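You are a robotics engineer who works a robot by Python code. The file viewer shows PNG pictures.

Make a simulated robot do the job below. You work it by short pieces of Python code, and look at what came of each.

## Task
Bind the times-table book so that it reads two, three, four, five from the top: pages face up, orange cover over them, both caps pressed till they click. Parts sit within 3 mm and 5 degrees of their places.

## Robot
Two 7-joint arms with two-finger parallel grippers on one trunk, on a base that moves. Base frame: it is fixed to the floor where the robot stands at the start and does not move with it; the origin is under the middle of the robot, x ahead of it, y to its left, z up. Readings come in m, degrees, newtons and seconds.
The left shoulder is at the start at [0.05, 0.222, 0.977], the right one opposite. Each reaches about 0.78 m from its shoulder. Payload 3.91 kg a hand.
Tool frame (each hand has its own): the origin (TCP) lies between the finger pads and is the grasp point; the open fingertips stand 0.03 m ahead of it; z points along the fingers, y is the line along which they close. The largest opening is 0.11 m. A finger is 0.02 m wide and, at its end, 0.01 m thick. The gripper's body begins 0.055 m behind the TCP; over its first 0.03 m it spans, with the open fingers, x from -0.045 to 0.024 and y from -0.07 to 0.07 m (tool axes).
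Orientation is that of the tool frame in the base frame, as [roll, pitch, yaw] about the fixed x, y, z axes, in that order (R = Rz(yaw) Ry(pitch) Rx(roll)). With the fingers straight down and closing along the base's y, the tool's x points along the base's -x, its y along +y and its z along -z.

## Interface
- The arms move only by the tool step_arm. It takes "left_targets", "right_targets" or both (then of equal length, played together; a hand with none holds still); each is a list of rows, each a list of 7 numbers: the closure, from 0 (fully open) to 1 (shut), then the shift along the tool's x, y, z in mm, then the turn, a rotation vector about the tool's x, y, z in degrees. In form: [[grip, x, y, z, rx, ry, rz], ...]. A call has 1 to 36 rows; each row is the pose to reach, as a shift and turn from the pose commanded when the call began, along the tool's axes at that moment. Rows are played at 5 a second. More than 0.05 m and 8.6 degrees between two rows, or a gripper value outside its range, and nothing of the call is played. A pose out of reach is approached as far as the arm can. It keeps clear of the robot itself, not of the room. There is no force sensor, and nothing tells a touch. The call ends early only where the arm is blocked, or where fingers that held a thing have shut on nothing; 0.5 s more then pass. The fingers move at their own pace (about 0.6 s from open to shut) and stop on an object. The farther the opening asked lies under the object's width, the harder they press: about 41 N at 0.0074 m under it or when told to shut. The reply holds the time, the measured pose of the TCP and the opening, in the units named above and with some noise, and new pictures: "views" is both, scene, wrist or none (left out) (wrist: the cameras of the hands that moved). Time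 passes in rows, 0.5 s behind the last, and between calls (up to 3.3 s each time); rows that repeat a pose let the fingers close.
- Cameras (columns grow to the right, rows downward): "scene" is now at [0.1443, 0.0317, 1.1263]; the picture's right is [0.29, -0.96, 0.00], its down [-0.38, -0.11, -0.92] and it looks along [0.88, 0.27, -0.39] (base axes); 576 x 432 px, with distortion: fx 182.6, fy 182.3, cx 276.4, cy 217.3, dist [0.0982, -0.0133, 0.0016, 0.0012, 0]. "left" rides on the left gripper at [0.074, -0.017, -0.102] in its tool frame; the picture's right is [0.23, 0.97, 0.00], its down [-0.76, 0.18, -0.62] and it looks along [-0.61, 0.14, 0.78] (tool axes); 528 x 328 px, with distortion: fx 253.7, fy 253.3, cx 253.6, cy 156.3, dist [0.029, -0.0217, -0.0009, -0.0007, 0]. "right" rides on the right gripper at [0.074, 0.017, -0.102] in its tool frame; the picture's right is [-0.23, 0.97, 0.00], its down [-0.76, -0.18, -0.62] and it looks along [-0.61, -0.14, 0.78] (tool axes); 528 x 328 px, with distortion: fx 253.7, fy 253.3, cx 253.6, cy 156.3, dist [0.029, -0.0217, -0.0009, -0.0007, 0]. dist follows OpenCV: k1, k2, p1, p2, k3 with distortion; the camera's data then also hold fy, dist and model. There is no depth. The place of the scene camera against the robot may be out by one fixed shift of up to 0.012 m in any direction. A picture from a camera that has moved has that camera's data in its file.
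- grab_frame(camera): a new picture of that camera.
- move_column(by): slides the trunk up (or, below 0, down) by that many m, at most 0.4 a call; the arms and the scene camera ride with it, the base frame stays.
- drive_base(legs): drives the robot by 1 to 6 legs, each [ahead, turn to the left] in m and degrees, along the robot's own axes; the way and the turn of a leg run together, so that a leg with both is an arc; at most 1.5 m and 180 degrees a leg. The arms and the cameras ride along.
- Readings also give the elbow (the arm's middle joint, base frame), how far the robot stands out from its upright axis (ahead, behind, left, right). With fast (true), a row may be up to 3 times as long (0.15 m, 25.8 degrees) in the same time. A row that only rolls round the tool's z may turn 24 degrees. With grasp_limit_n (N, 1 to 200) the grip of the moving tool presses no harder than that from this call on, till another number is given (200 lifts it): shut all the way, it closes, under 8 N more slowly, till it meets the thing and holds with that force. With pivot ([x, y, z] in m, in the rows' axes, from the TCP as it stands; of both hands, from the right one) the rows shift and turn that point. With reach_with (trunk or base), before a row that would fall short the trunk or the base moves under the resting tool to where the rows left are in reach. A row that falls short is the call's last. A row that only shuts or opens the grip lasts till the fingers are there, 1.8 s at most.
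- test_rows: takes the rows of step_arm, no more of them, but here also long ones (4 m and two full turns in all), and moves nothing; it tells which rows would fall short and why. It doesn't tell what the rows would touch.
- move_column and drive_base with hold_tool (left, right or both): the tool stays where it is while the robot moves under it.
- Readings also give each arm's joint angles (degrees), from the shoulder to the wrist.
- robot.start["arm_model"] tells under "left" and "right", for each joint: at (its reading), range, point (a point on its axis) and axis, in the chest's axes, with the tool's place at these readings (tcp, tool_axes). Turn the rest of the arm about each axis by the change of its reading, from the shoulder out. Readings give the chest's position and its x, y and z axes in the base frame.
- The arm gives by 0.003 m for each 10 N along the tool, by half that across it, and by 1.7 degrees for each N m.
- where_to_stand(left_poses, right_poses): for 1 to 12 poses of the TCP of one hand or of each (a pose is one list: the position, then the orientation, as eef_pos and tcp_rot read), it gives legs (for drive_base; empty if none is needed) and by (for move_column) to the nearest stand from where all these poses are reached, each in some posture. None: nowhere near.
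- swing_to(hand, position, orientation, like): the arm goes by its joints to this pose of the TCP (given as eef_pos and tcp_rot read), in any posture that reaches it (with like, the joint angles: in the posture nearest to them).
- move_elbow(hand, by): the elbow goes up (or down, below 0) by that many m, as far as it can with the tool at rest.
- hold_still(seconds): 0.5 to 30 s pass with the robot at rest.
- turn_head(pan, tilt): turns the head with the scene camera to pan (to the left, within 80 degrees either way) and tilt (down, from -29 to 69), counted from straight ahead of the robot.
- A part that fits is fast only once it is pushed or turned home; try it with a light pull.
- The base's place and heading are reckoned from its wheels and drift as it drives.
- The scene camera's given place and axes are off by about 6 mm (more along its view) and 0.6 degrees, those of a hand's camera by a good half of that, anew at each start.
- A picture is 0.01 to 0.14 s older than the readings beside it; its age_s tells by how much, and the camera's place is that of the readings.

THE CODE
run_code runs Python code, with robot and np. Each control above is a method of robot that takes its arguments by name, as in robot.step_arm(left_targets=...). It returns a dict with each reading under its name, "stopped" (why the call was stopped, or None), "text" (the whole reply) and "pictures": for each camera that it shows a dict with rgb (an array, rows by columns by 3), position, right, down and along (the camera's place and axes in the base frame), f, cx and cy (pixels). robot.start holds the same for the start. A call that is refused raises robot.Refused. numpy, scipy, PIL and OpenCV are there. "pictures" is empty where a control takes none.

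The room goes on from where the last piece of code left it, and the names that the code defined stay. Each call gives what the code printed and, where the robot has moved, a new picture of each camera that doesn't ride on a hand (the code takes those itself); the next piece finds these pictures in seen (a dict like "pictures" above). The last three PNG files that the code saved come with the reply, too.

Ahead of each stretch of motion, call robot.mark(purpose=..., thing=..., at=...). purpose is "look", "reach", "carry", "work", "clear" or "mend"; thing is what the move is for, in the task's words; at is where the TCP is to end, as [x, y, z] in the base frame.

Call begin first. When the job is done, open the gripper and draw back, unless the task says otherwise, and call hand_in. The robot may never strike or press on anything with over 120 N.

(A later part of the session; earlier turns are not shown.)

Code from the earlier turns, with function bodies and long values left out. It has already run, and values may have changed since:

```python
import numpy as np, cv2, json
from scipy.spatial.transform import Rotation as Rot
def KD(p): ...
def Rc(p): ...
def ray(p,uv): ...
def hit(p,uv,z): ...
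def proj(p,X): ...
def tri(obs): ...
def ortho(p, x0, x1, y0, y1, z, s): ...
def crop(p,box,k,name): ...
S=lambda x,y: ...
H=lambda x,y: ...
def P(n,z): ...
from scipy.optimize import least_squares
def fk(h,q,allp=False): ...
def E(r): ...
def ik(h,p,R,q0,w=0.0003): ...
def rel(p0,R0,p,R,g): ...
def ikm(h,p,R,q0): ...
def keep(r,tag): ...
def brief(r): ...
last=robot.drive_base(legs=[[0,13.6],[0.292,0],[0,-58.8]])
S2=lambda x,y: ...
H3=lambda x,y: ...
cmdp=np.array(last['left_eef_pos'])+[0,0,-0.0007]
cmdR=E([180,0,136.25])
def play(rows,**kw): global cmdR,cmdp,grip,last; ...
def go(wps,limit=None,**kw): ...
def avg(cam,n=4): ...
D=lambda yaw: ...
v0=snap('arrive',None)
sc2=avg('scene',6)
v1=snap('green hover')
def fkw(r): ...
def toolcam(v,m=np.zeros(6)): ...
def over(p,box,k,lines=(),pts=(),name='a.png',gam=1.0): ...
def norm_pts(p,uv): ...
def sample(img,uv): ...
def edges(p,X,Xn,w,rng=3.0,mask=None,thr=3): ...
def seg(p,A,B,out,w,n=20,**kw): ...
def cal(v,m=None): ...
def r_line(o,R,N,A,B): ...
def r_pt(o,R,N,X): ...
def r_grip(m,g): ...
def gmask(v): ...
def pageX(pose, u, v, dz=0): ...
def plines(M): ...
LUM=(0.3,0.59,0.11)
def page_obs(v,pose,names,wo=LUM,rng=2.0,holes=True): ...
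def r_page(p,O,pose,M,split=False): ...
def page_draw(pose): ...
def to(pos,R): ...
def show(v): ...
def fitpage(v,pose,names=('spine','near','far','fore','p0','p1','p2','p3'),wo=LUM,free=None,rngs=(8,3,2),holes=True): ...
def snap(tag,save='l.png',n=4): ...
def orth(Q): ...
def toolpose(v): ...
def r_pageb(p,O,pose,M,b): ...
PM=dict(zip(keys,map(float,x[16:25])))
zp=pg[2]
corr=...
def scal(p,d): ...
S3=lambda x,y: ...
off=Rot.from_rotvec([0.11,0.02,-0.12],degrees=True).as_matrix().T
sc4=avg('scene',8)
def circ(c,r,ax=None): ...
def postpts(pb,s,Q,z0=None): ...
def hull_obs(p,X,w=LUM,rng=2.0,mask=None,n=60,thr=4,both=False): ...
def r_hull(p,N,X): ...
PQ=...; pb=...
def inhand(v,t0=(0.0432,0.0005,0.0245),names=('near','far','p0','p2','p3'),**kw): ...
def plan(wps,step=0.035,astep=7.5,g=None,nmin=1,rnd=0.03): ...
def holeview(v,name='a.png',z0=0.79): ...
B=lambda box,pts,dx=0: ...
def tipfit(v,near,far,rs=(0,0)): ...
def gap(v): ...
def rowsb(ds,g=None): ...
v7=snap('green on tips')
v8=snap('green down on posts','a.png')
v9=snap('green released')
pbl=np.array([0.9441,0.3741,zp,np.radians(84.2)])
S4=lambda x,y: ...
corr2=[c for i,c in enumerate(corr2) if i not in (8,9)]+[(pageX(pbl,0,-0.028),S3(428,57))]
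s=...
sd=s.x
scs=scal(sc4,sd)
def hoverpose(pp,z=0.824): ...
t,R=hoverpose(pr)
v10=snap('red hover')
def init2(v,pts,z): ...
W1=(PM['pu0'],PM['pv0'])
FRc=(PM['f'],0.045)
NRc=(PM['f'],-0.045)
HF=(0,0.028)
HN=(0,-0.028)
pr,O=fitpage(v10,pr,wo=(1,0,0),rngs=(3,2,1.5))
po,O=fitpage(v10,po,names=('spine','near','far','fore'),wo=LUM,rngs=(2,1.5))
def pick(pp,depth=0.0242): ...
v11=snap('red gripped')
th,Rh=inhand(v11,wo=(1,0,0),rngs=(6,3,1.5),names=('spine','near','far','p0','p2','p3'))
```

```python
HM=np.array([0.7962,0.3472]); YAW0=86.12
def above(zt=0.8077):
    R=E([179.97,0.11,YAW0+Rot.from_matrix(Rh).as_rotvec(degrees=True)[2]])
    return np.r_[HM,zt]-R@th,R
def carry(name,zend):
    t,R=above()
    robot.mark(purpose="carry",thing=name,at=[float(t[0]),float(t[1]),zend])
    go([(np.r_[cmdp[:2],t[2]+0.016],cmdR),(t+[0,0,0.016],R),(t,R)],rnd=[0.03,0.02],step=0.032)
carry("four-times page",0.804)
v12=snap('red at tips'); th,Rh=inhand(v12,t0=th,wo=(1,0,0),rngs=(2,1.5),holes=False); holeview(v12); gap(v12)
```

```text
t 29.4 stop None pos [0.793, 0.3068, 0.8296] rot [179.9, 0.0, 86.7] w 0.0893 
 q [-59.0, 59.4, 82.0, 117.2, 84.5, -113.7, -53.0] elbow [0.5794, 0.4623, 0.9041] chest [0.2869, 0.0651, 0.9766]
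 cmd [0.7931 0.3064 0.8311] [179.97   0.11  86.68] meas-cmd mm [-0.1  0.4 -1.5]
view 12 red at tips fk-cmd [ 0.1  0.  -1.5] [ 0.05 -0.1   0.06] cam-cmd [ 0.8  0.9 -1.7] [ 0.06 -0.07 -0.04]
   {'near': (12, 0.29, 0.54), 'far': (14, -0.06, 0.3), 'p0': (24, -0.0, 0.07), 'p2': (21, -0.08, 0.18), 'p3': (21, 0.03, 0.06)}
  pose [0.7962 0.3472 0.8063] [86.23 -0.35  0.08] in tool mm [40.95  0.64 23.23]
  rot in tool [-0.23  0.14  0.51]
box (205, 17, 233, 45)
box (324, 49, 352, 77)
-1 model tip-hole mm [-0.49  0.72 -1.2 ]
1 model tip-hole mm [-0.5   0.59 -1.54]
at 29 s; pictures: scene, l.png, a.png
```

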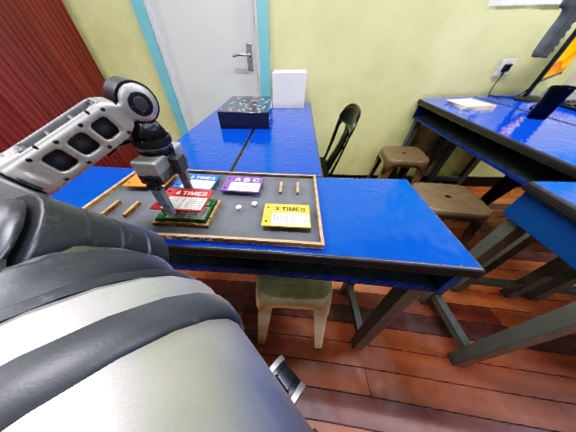

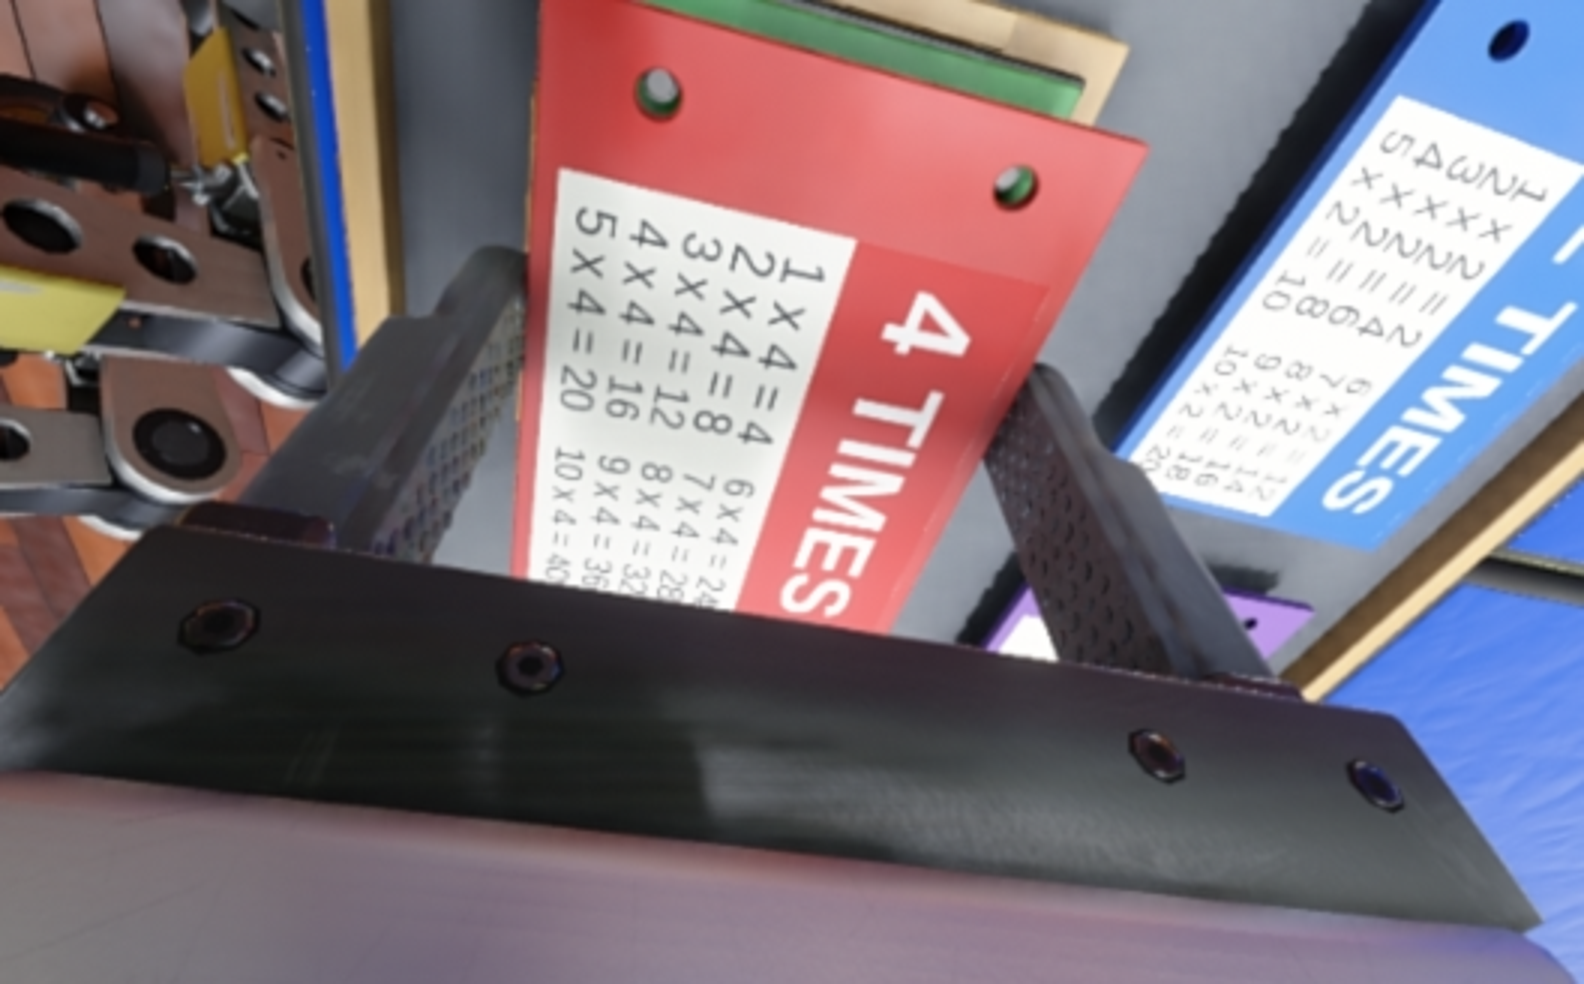

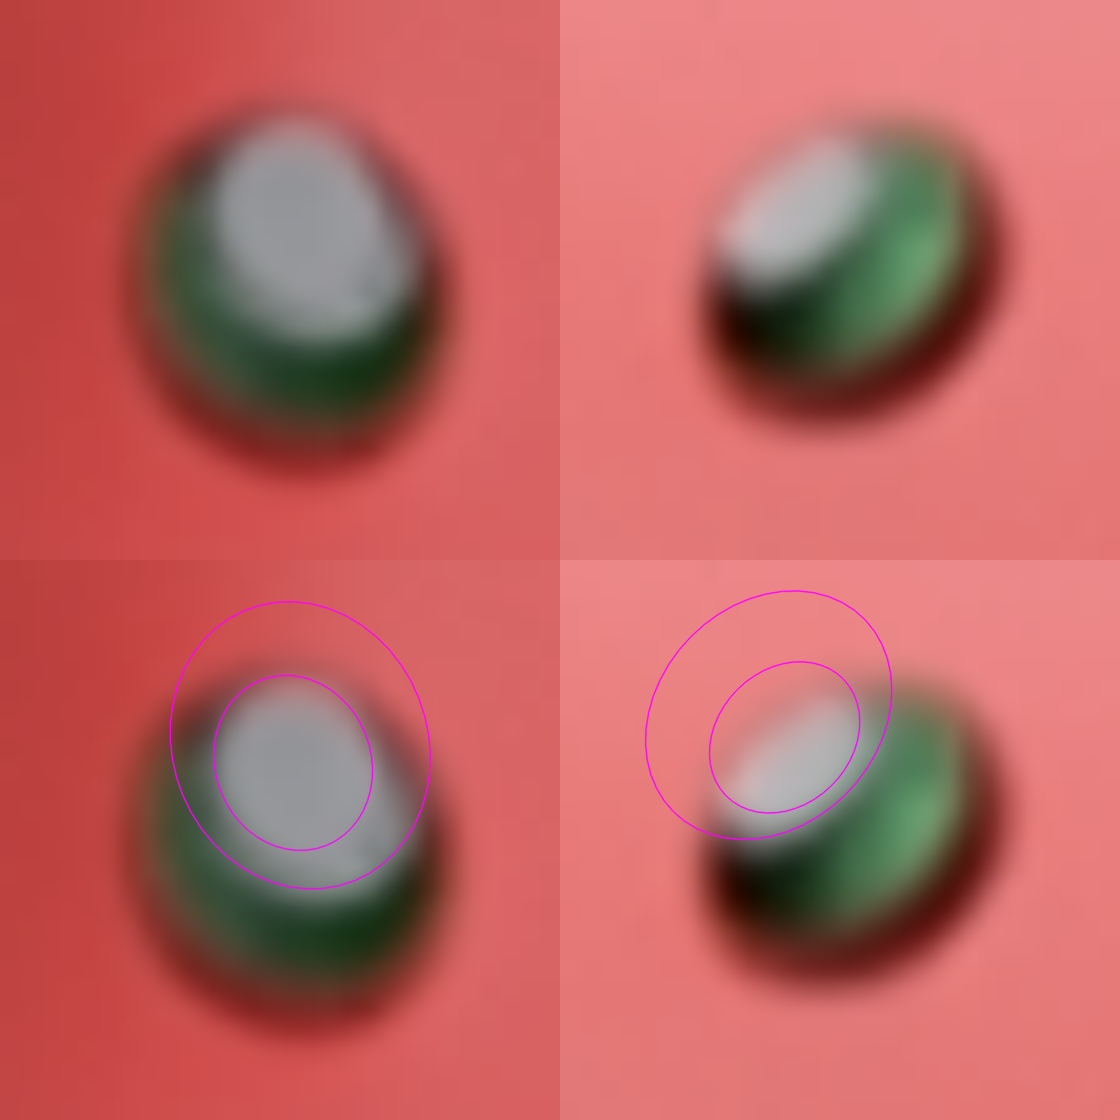

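```python
def insert(dx,dy,dz):
    zs=[0.8,2,3.6,6]; rest=dz-6; n=max(3,int(np.ceil(rest/4.5))+1); w=np.minimum(1,np.arange(n,0,-1)/3.); zs+=list(6+rest*np.cumsum(w)/w.sum())
    play(rowsb([(dx,dy,-z) for z in zs]))
insert(-0.2,0.2,25.8)
v13=snap('red down'); _=inhand(v13,t0=th,wo=(1,0,0),rngs=(3,1.5),holes=False)
```

```text
t 31.6 stop None pos [0.7922, 0.3077, 0.808] rot [179.9, -0.1, 86.6] w 0.0893 
 q [-59.4, 57.7, 78.1, 117.5, 82.1, -110.0, -54.1] elbow [0.5713, 0.4635, 0.9022] chest [0.2865, 0.0649, 0.9768]
 cmd [0.7929 0.3066 0.8053] [179.97   0.11  86.68] meas-cmd mm [-0.7  1.1  2.7]
view 13 red down fk-cmd [0.2 0.8 1.5] [0.15 0.   0.  ] cam-cmd [0.5 0.9 2.6] [ 0.1  -0.07 -0.11]
   {'near': (6, -0.03, 0.2), 'far': (14, -0.1, 0.7), 'p0': (24, -0.0, 0.1), 'p3': (21, 0.02, 0.07)}
  pose [0.796  0.3487 0.7846] [85.87  0.63 -0.96] in tool mm [41.38  0.5  22.26]
  rot in tool [ 0.65 -1.    0.81]
at 32 s; pictures: scene, l.png
```

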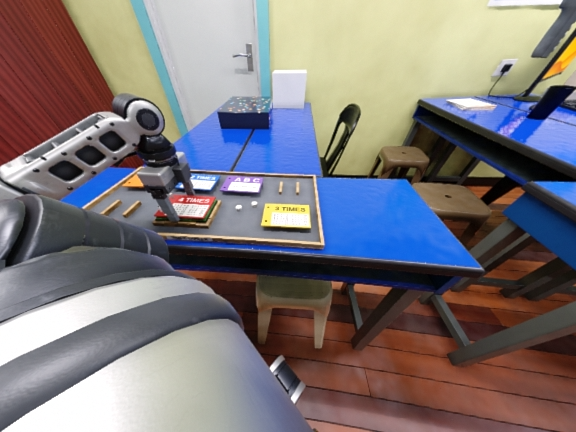

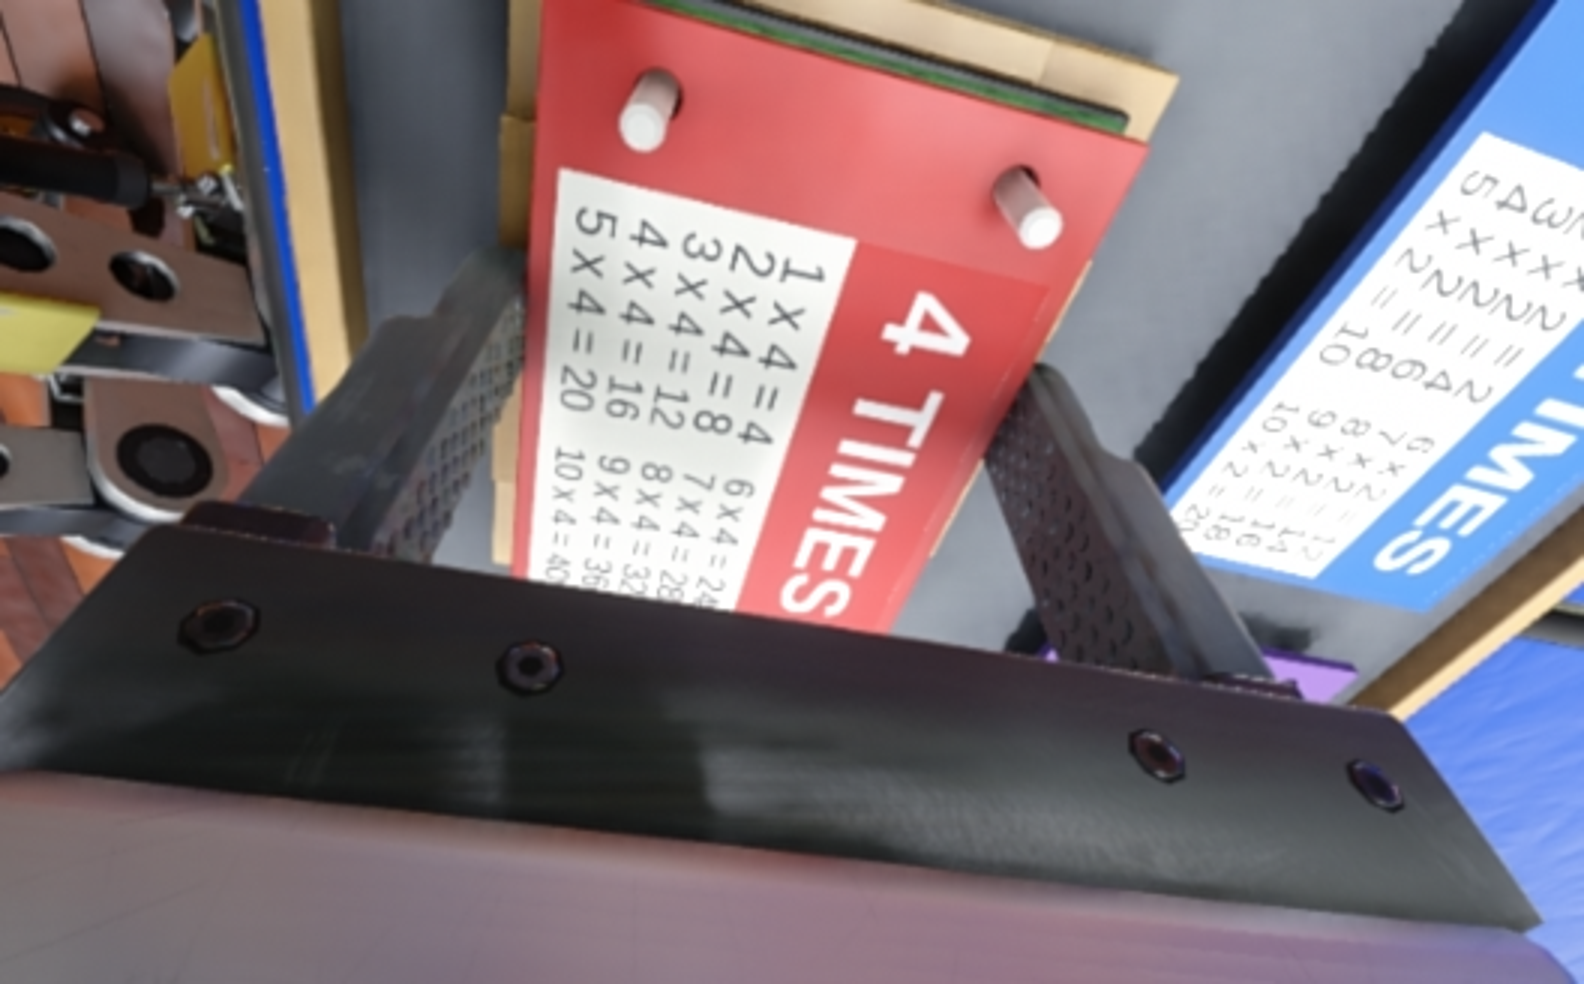

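```python
robot.mark(purpose="clear",thing="four-times page",at=[0.793,0.3066,0.804])
play(rowsb([(0,0,-1)])+rowsb([(0,0,-1)],g=0.03))
v14=snap('red released')
q,O=fitpage(v14,[pb[0],pb[1],0.780,pb[3]],names=('far','p0','p2','p3'),wo=(1,-1,0),rngs=(4,2),holes=False)
py=init2(v1,[((79,318),NRc)],zp) if False else np.array([0.7767,0.081,zp,np.radians(86.8)])
print(hit(cal(v1),H3(77,318),zp),pageX(py,*NRc),hit(cal(v0),H3(622,148),zp),pageX(py,*FRc))
```

```text
t 32.4 stop None pos [0.7928, 0.3073, 0.8029] rot [-180.0, -0.1, 86.6] w 0.1062 
 q [-59.5, 57.5, 77.5, 117.6, 81.8, -109.4, -54.2] elbow [0.5677, 0.4612, 0.9014] chest [0.2867, 0.065, 0.9764]
 cmd [0.7929 0.3066 0.8043] [179.97   0.11  86.68] meas-cmd mm [-0.1  0.7 -1.4]
view 14 red released fk-cmd [ 0.2  0.4 -1.6] [ 0.15  0.05 -0.09] cam-cmd [ 1.1  1.8 -2.6] [ 0.24  0.08 -0.21]
   {'far': (21, -0.02, 0.13), 'p0': (24, 0.0, 0.06), 'p2': (22, -0.01, 0.09), 'p3': (21, 0.03, 0.07)}
  pose [0.7959 0.3478 0.7788] [86.31] in tool mm [40.84  0.42 23.94]
[ 0.7259 -0.032   0.7697] [ 0.7254 -0.0308  0.7697] [ 0.8168 -0.0364  0.7697] [ 0.8152 -0.0358  0.7697]
at 32 s; pictures: scene, l.png
```

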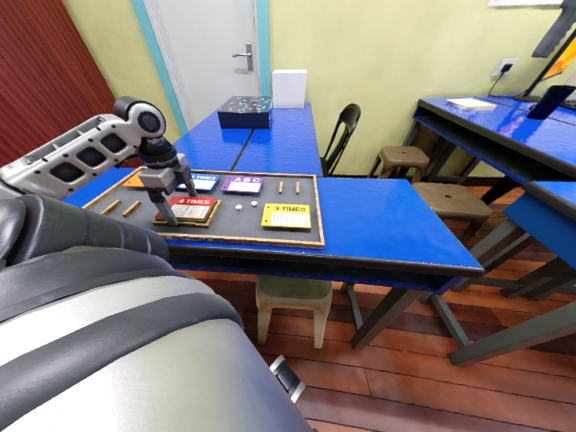

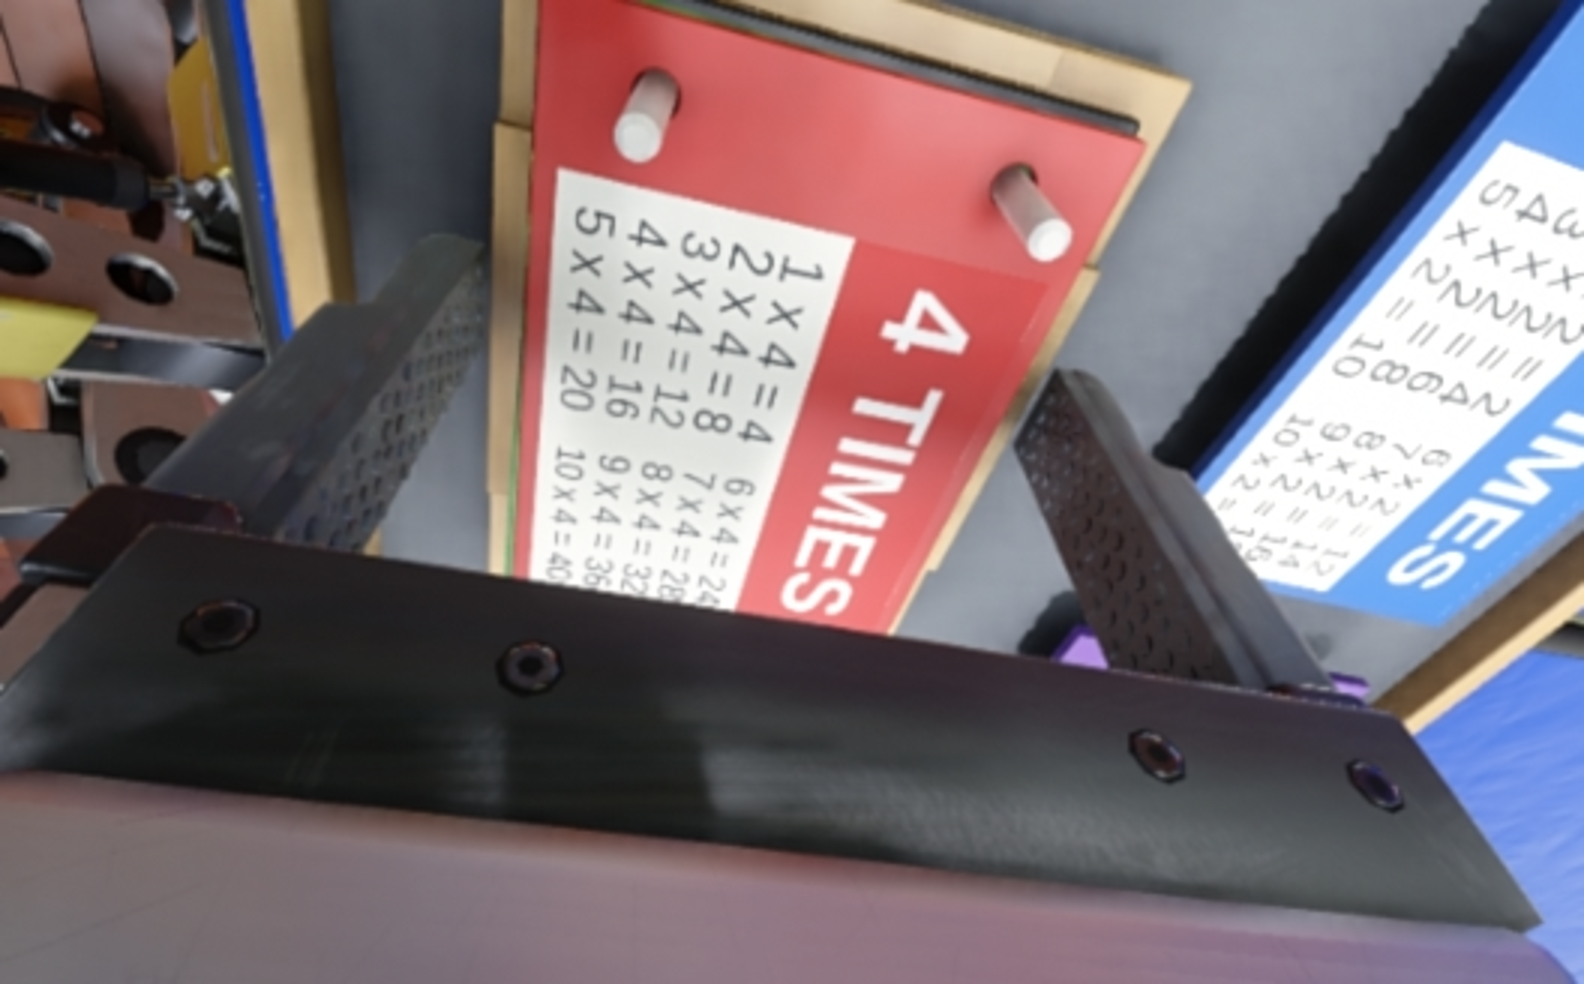

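```python
py=np.array([0.7772,0.0802,zp,np.radians(87.1)])
def grasppose(pp,depth=0.0242):
    R=D(np.degrees(pp[3])+0.19); return np.array(pp[:3])-R@[0.0422,0.0005,depth]+[0,-0.0005,0.0008],off@R
def reach(pp,name):
    t,R=grasppose(pp)
    robot.mark(purpose="reach",thing=name,at=t.tolist())
    zc=max(0.838,cmdp[2]+0.028)
    go([(np.r_[cmdp[:2],zc],cmdR),(np.r_[t[:2],0.836],R),(t,R)],g=0.0,rnd=[0.02,0.025])
reach(py,"three-times page")
v15=snap('yellow down'); py,O=fitpage(v15,py,names=('near','far','spine'),wo=(0.5,0.5,0),rngs=(6,3,2))
```

```text
t 35.2 stop None pos [0.7753, 0.0368, 0.7938] rot [179.9, 0.0, 87.2] w 0.1093 
 q [-50.1, 111.4, 44.5, 118.1, 98.6, -77.2, -6.1] elbow [0.7397, 0.3162, 1.045] chest [0.2875, 0.0657, 0.9771]
 cmd [0.7747 0.0376 0.7947] [179.97   0.11  87.41] meas-cmd mm [ 0.6 -0.8 -0.9]
view 15 yellow down fk-cmd [ 0.6  0.6 -2.1] [ 0.23  0.02 -0.18] cam-cmd [ 0.8  0.2 -0.5] [ 0.03 -0.08 -0.09]
   {'spine': (17, -0.13, 0.16), 'near': (22, 0.03, 0.19), 'far': (22, 0.01, 0.08), 'h-1': (20, -0.67, 0.34), 'h1': (20, -0.14, 0.29)}
  pose [0.7783 0.0813 0.769 ] [87.02] in tool mm [43.18  0.93 23.82]
at 35 s; pictures: scene, l.png
```

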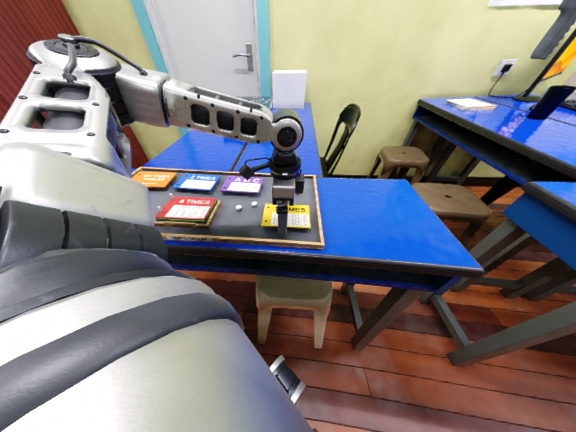

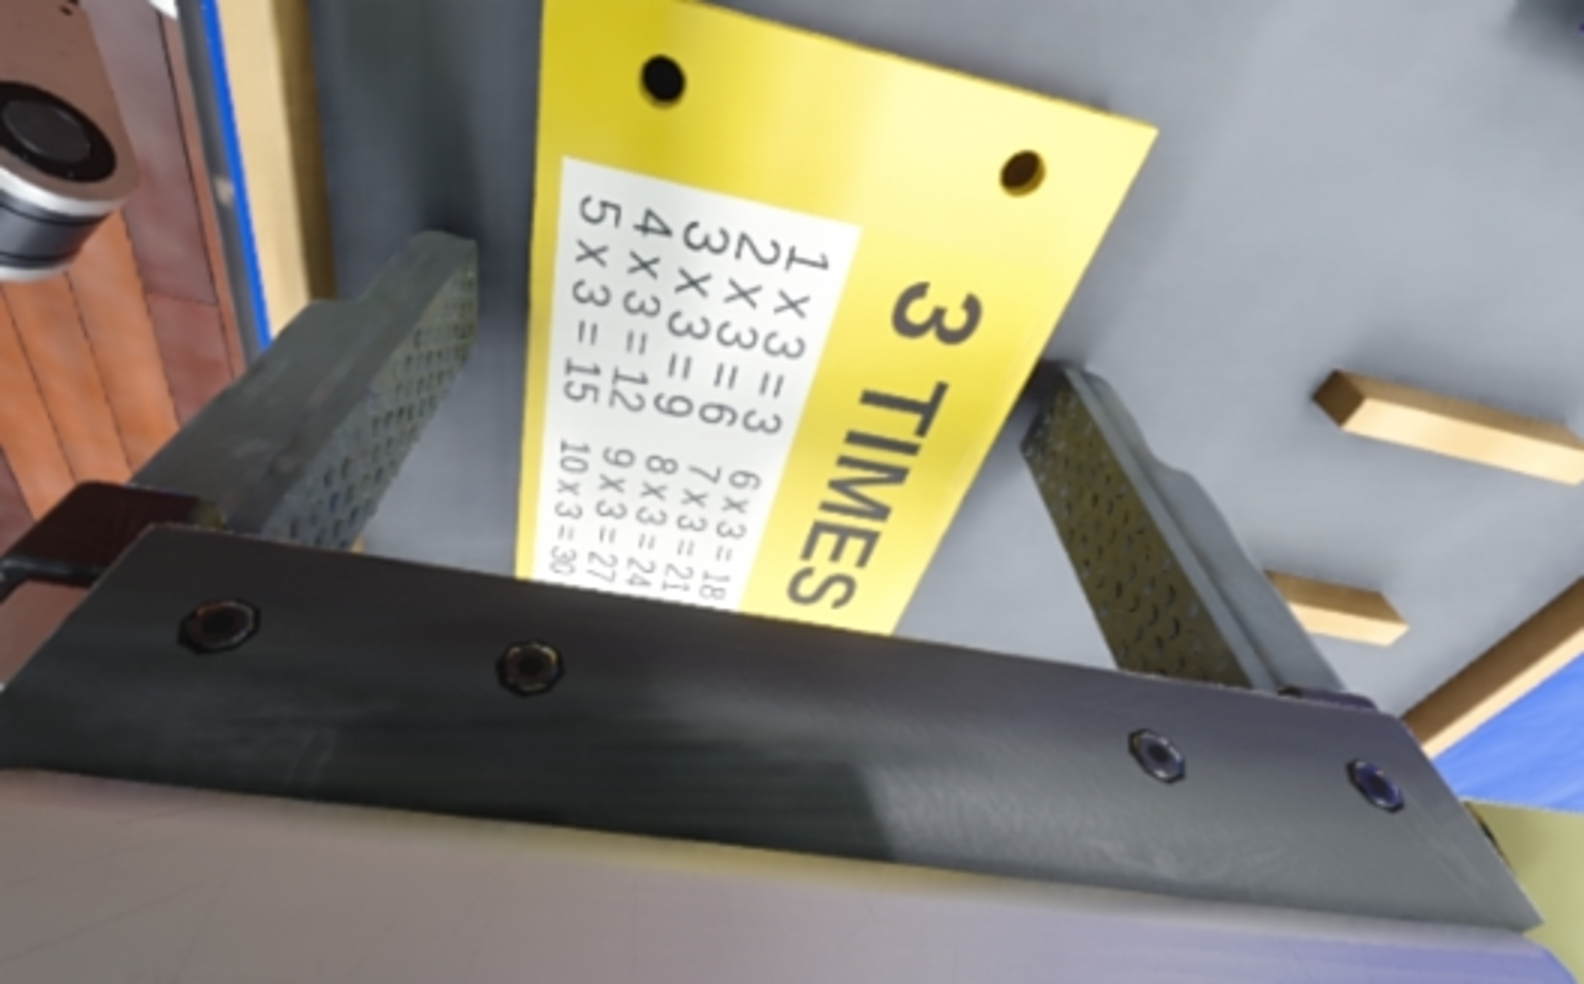

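```python
WP=(0,0,1)
def page_obs(v,pose,names,wo=LUM,rng=2.0,holes=True):
    p=cal(v); m=gmask(v); O={}
    for n,(A,B_,o) in plines(PM).items():
        if n not in names: continue
        A=np.array(A);B_=np.array(B_);t=np.linspace(0.05,0.95,24)[:,None];Q=A+(B_-A)*t;Qn=Q+np.array(o)*0.001
        e=edges(p,pageX(pose,*Q.T),pageX(pose,*Qn.T),WP if n[0]=='p' else wo,rng=rng,mask=m)
        if len(e)>3: O[n]=norm_pts(v,e)
    if holes:
      for s in (-1,1):
        a=np.linspace(0,2*np.pi,20,endpoint=False); c=lambda r:pageX(pose,r*np.cos(a),s*PM['hs']/2+r*np.sin(a))
        e=edges(p,c(PM['hr']),c(PM['hr']-0.001),wo,rng=rng,mask=m)
        if len(e)>5: O['h%d'%s]=norm_pts(v,e)
    return O
play([[1,0,0.4,0,0,0,0]],grasp_limit_n=15)
v16=snap('yellow gripped',None); th,Rh=inhand(v16,wo=(0.5,0.5,0),rngs=(3,1.5),names=('spine','near','far','p0','p2','p3'),holes=False)
assert 0.087<last['left_gripper_width']<0.091
carry("three-times page",0.808)
v17=snap('yellow at tips'); _=inhand(v17,t0=th,wo=(0.5,0.5,0),rngs=(2,1.5),holes=False); holeview(v17); gap(v17)
```

```text
t 37.3 stop None pos [0.7753, 0.0369, 0.7937] rot [180.0, 0.0, 87.2] w 0.0892 
 q [-50.1, 111.3, 44.6, 118.1, 98.5, -77.2, -6.1] elbow [0.7396, 0.316, 1.0414] chest [0.2874, 0.0656, 0.9771]
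 cmd [0.7751 0.0376 0.7947] [179.97   0.11  87.41] meas-cmd mm [ 0.2 -0.7 -1. ]
view 16 yellow gripped fk-cmd [ 0.6  0.4 -1.7] [ 0.11 -0.08 -0.15] cam-cmd [ 0.4  0.2 -0.6] [ 0.01 -0.07 -0.09]
   {'spine': (18, -0.24, 0.22), 'near': (15, -0.05, 0.14), 'far': (16, -0.03, 0.07), 'p0': (24, 0.16, 0.07), 'p2': (9, -0.22, 0.16), 'p3': (21, 0.14, 0.06)}
  pose [0.7782 0.0808 0.7707] [87.16  0.82  0.22] in tool mm [42.86  0.38 22.39]
  rot in tool [0.93 0.21 0.1 ]
t 40.5 stop None pos [0.7937, 0.3069, 0.8297] rot [-180.0, 0.2, 86.2] w 0.0892 
 q [-57.9, 59.3, 81.2, 117.1, 84.2, -114.1, -53.6] elbow [0.5792, 0.4624, 0.8995] chest [0.2875, 0.0656, 0.9767]
 cmd [0.793  0.3045 0.8302] [179.97   0.11  86.22] meas-cmd mm [ 0.7  2.4 -0.5]
view 17 yellow at tips fk-cmd [ 0.9  2.1 -1.6] [-0.09  0.05  0.01] cam-cmd [ 1.1  1.5 -1.4] [-0.04 -0.04 -0.1 ]
   {'near': (15, 0.19, 0.17), 'far': (16, -0.02, 0.06), 'p0': (24, -0.0, 0.06), 'p2': (19, -0.18, 0.17), 'p3': (22, 0.03, 0.05)}
  pose [0.797  0.349  0.8057] [86.12  0.5  -0.09] in tool mm [42.58  0.36 22.74]
  rot in tool [0.49 0.1  0.1 ]
box (204, 14, 232, 42)
box (326, 44, 354, 72)
-1 model tip-hole mm [-1.26 -1.36 -1.56]
1 model tip-hole mm [-1.25 -1.38 -0.64]
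at 41 s; pictures: scene, l.png, a.png
```

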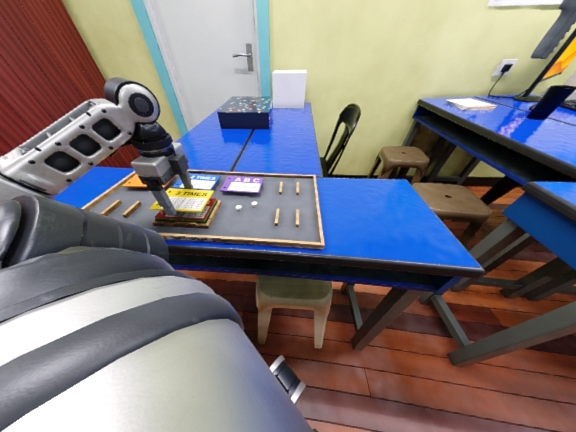

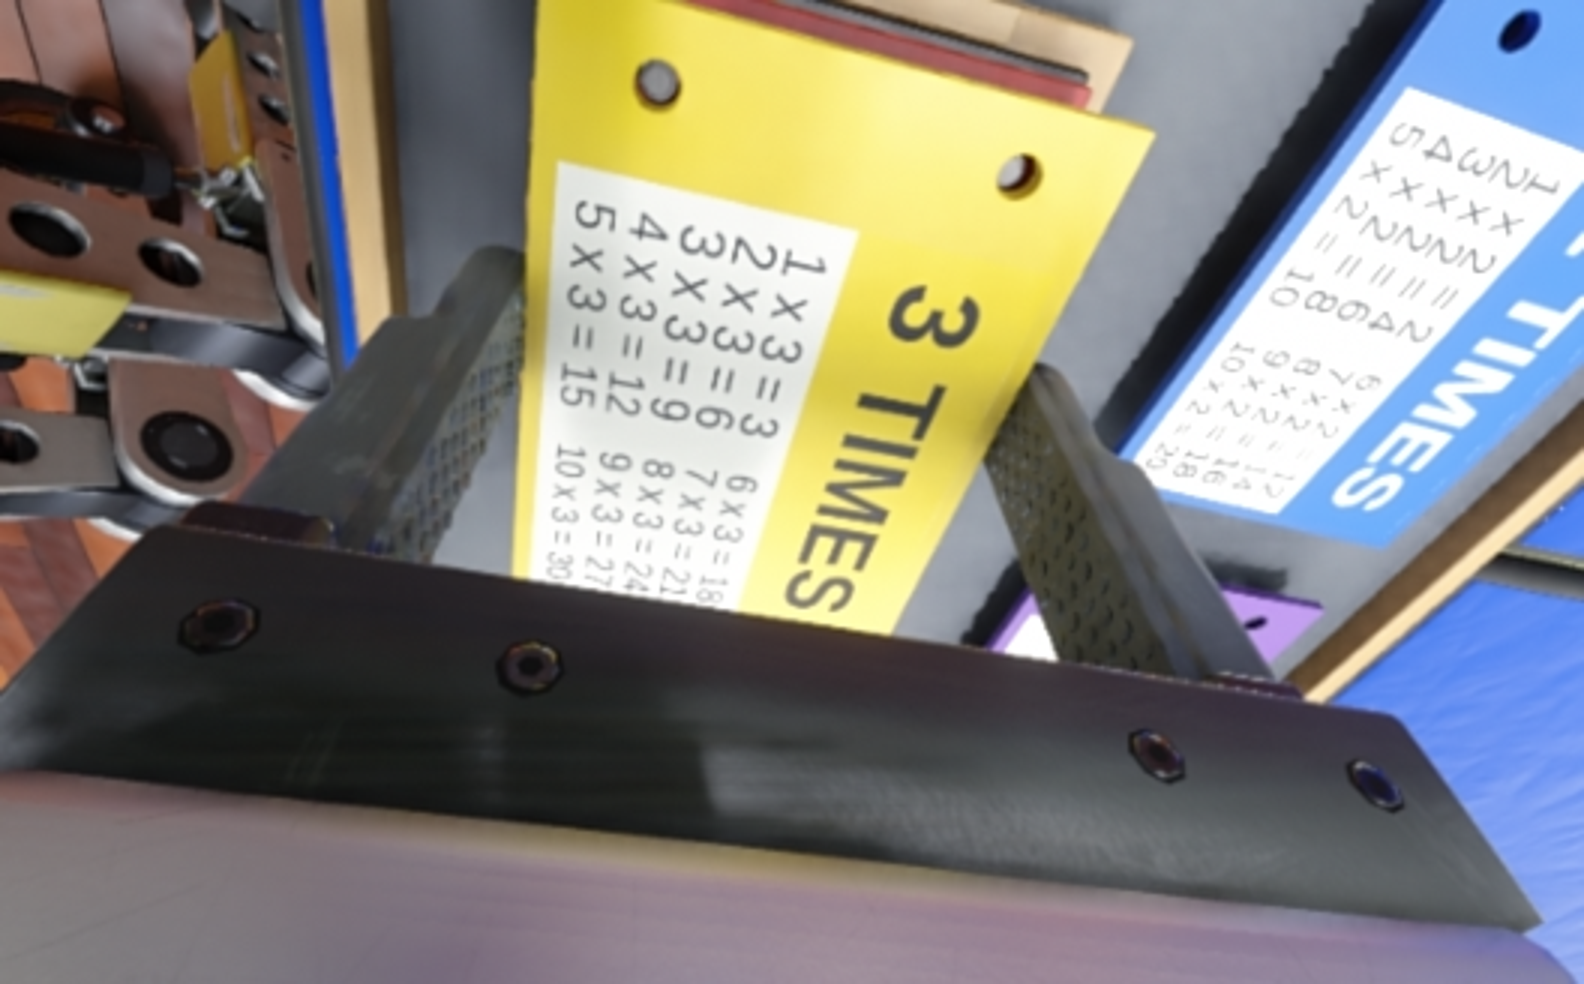

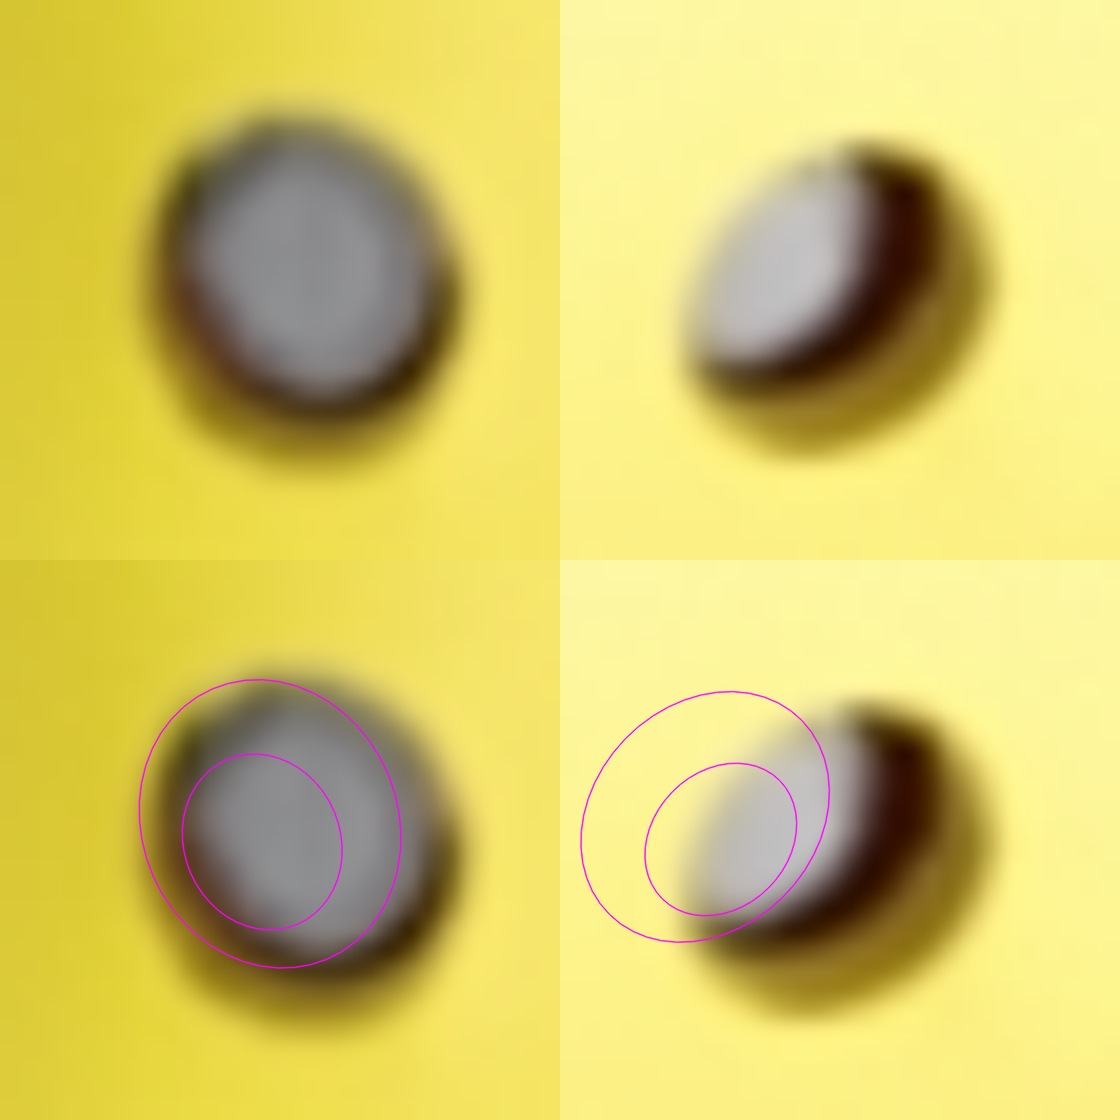

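```python
th,Rh=_
o=tipfit(v17,B((204,14),[(432,270),(400,360),(325,400),(255,370)]),B((326,44),[(870,210),(850,290),(800,345),(745,365)],560),(0,0))
```

```text
-1 shift vs model [0.76 0.41] res [-0.19  0.03  0.28 -0.34] tip-hole (base mm) [-0.5  -0.66 -3.  ]
1 shift vs model [0.86 0.47] res [-0.03 -0.    0.08 -0.07] tip-hole (base mm) [-0.4  -0.62 -2.51]
at 41 s; pictures: none, as the robot has not moved
```

```python
insert(-0.35,-0.35,23.6)
v18=snap('yellow down'); _=inhand(v18,t0=th,wo=(0.5,0.5,0),rngs=(3,1.5),holes=False,names=('p0','p2','p3'))
```

```text
t 42.4 stop None pos [0.7933, 0.3052, 0.8101] rot [179.8, 0.0, 86.1] w 0.0892 
 q [-58.2, 58.1, 77.9, 117.6, 82.2, -110.9, -54.1] elbow [0.5714, 0.4617, 0.8999] chest [0.286, 0.065, 0.978]
 cmd [0.7926 0.3041 0.8066] [179.97   0.11  86.22] meas-cmd mm [0.7 1.1 3.5]
view 18 yellow down fk-cmd [0.6 0.7 5.1] [ 0.05 -0.13 -0.06] cam-cmd [1.1 1.5 4.9] [ 0.04  0.03 -0.03]
   {'p0': (24, 0.0, 0.05), 'p2': (5, -0.23, 0.66), 'p3': (24, -0.0, 0.04)}
  pose [0.8053 0.3308 0.7435] [85.86  1.03 -0.63] in tool mm [26.84 10.17 68.21]
  rot in tool [ 1.18 -0.58  0.3 ]
at 42 s; pictures: scene, l.png
```

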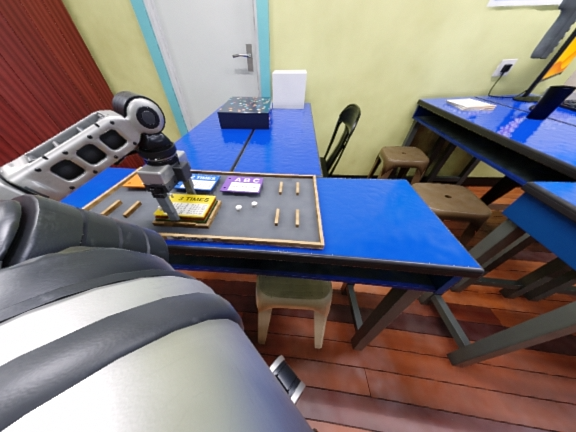

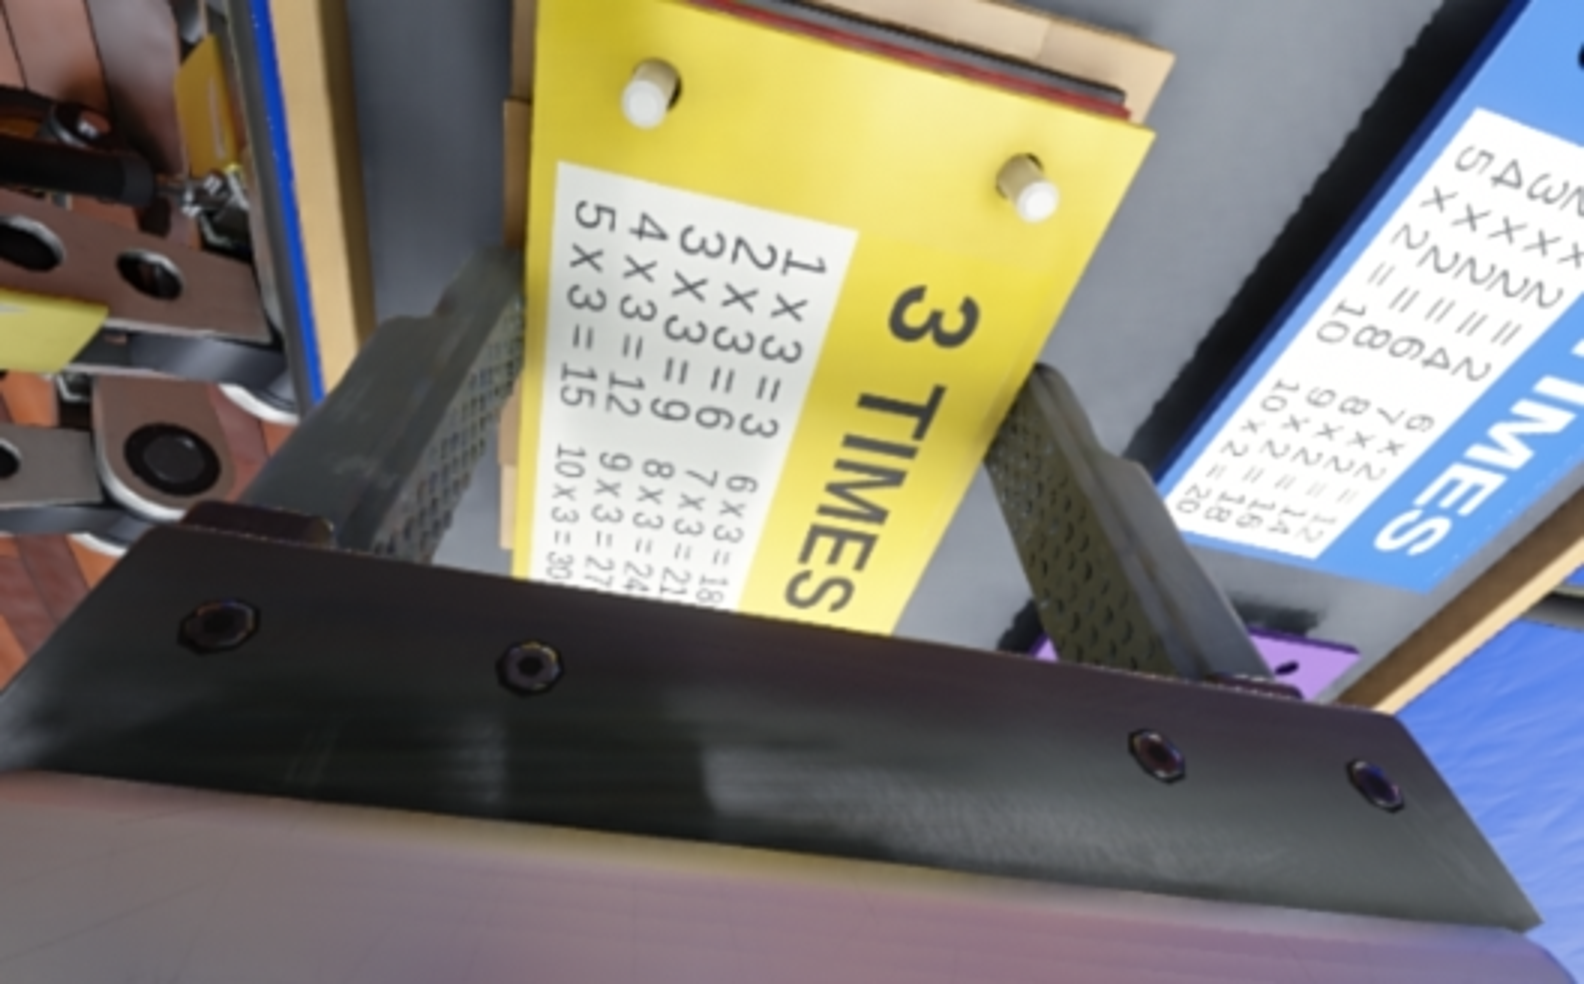

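```python
robot.mark(purpose="clear",thing="three-times page",at=[0.7926,0.3041,0.81])
play(rowsb([(0,0,3.5)])+rowsb([(0,0,3.5)],g=0.03))
v19=snap('yellow released')
q,O=fitpage(v19,[pb[0],pb[1],0.783,pb[3]],names=('far','p0','p2','p3'),wo=(0.5,0.5,-1),rngs=(4,2),holes=False)
def tipsfit(v,z0=None):
    c=cal(v); x=np.zeros(4)
    for rg in (3,1.5):
        O={s:norm_pts(v,hull_obs(c,postpts(pb+x,s,PQ)[48:],w=(0,0,1) if z0 is None else z0,rng=rg,n=30)) for s in (-1,1)}
        r=least_squares(lambda x:np.concatenate([r_hull(c,O[s],postpts(pb+x,s,PQ)[48:]) for s in O])/0.2,x,x_scale=1e-3,loss='cauchy'); x=r.x
    print('  tips mid',pb[:3]+x[:3]+[0,0,PQ[2]],np.degrees(pb[3]+x[3]).round(2),'res',(r.fun*0.2).mean().round(2),(r.fun*0.2).std().round(2)); return pb+x
for v in (v7,v8,v9,v13,v14,v18,v19): print(v['tag']); tipsfit(v)
```

```text
t 43.1 stop None pos [0.794, 0.3054, 0.8089] rot [-179.8, -0.1, 86.1] w 0.1065 
 q [-58.2, 58.2, 77.5, 117.7, 82.2, -110.8, -53.9] elbow [0.5749, 0.4634, 0.9008] chest [0.2877, 0.066, 0.9785]
 cmd [0.7926 0.3041 0.8101] [179.97   0.11  86.22] meas-cmd mm [ 1.4  1.3 -1.2]
view 19 yellow released fk-cmd [1.7 0.3 0.1] [ 0.13  0.15 -0.16] cam-cmd [ 0.9  0.9 -1.9] [ 0.12  0.24 -0.06]
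   {'far': (22, -0.22, 0.31), 'p0': (24, -0.0, 0.06), 'p2': (23, -0.09, 0.09), 'p3': (22, 0.27, 0.09)}
  pose [0.7967 0.348  0.785 ] [86.27] in tool mm [43.65 -0.58 25.16]
green on tips
  tips mid [0.7962 0.3479 0.8005] 86.17 res -0.18 0.15
green down on posts
  tips mid [0.7954 0.3486 0.8009] 85.76 res 0.23 0.77
green released
  tips mid [0.7975 0.3475 0.8014] 86.07 res -0.13 0.21
red down
  tips mid [0.7958 0.3478 0.8005] 86.21 res -0.04 0.19
red released
  tips mid [0.7957 0.3475 0.8008] 86.19 res -0.06 0.18
yellow down
  tips mid [0.7959 0.3474 0.8016] 86.08 res -0.1 0.17
yellow released
  tips mid [0.7968 0.3482 0.8026] 86.01 res -0.1 0.2
at 43 s; pictures: scene, l.png
```

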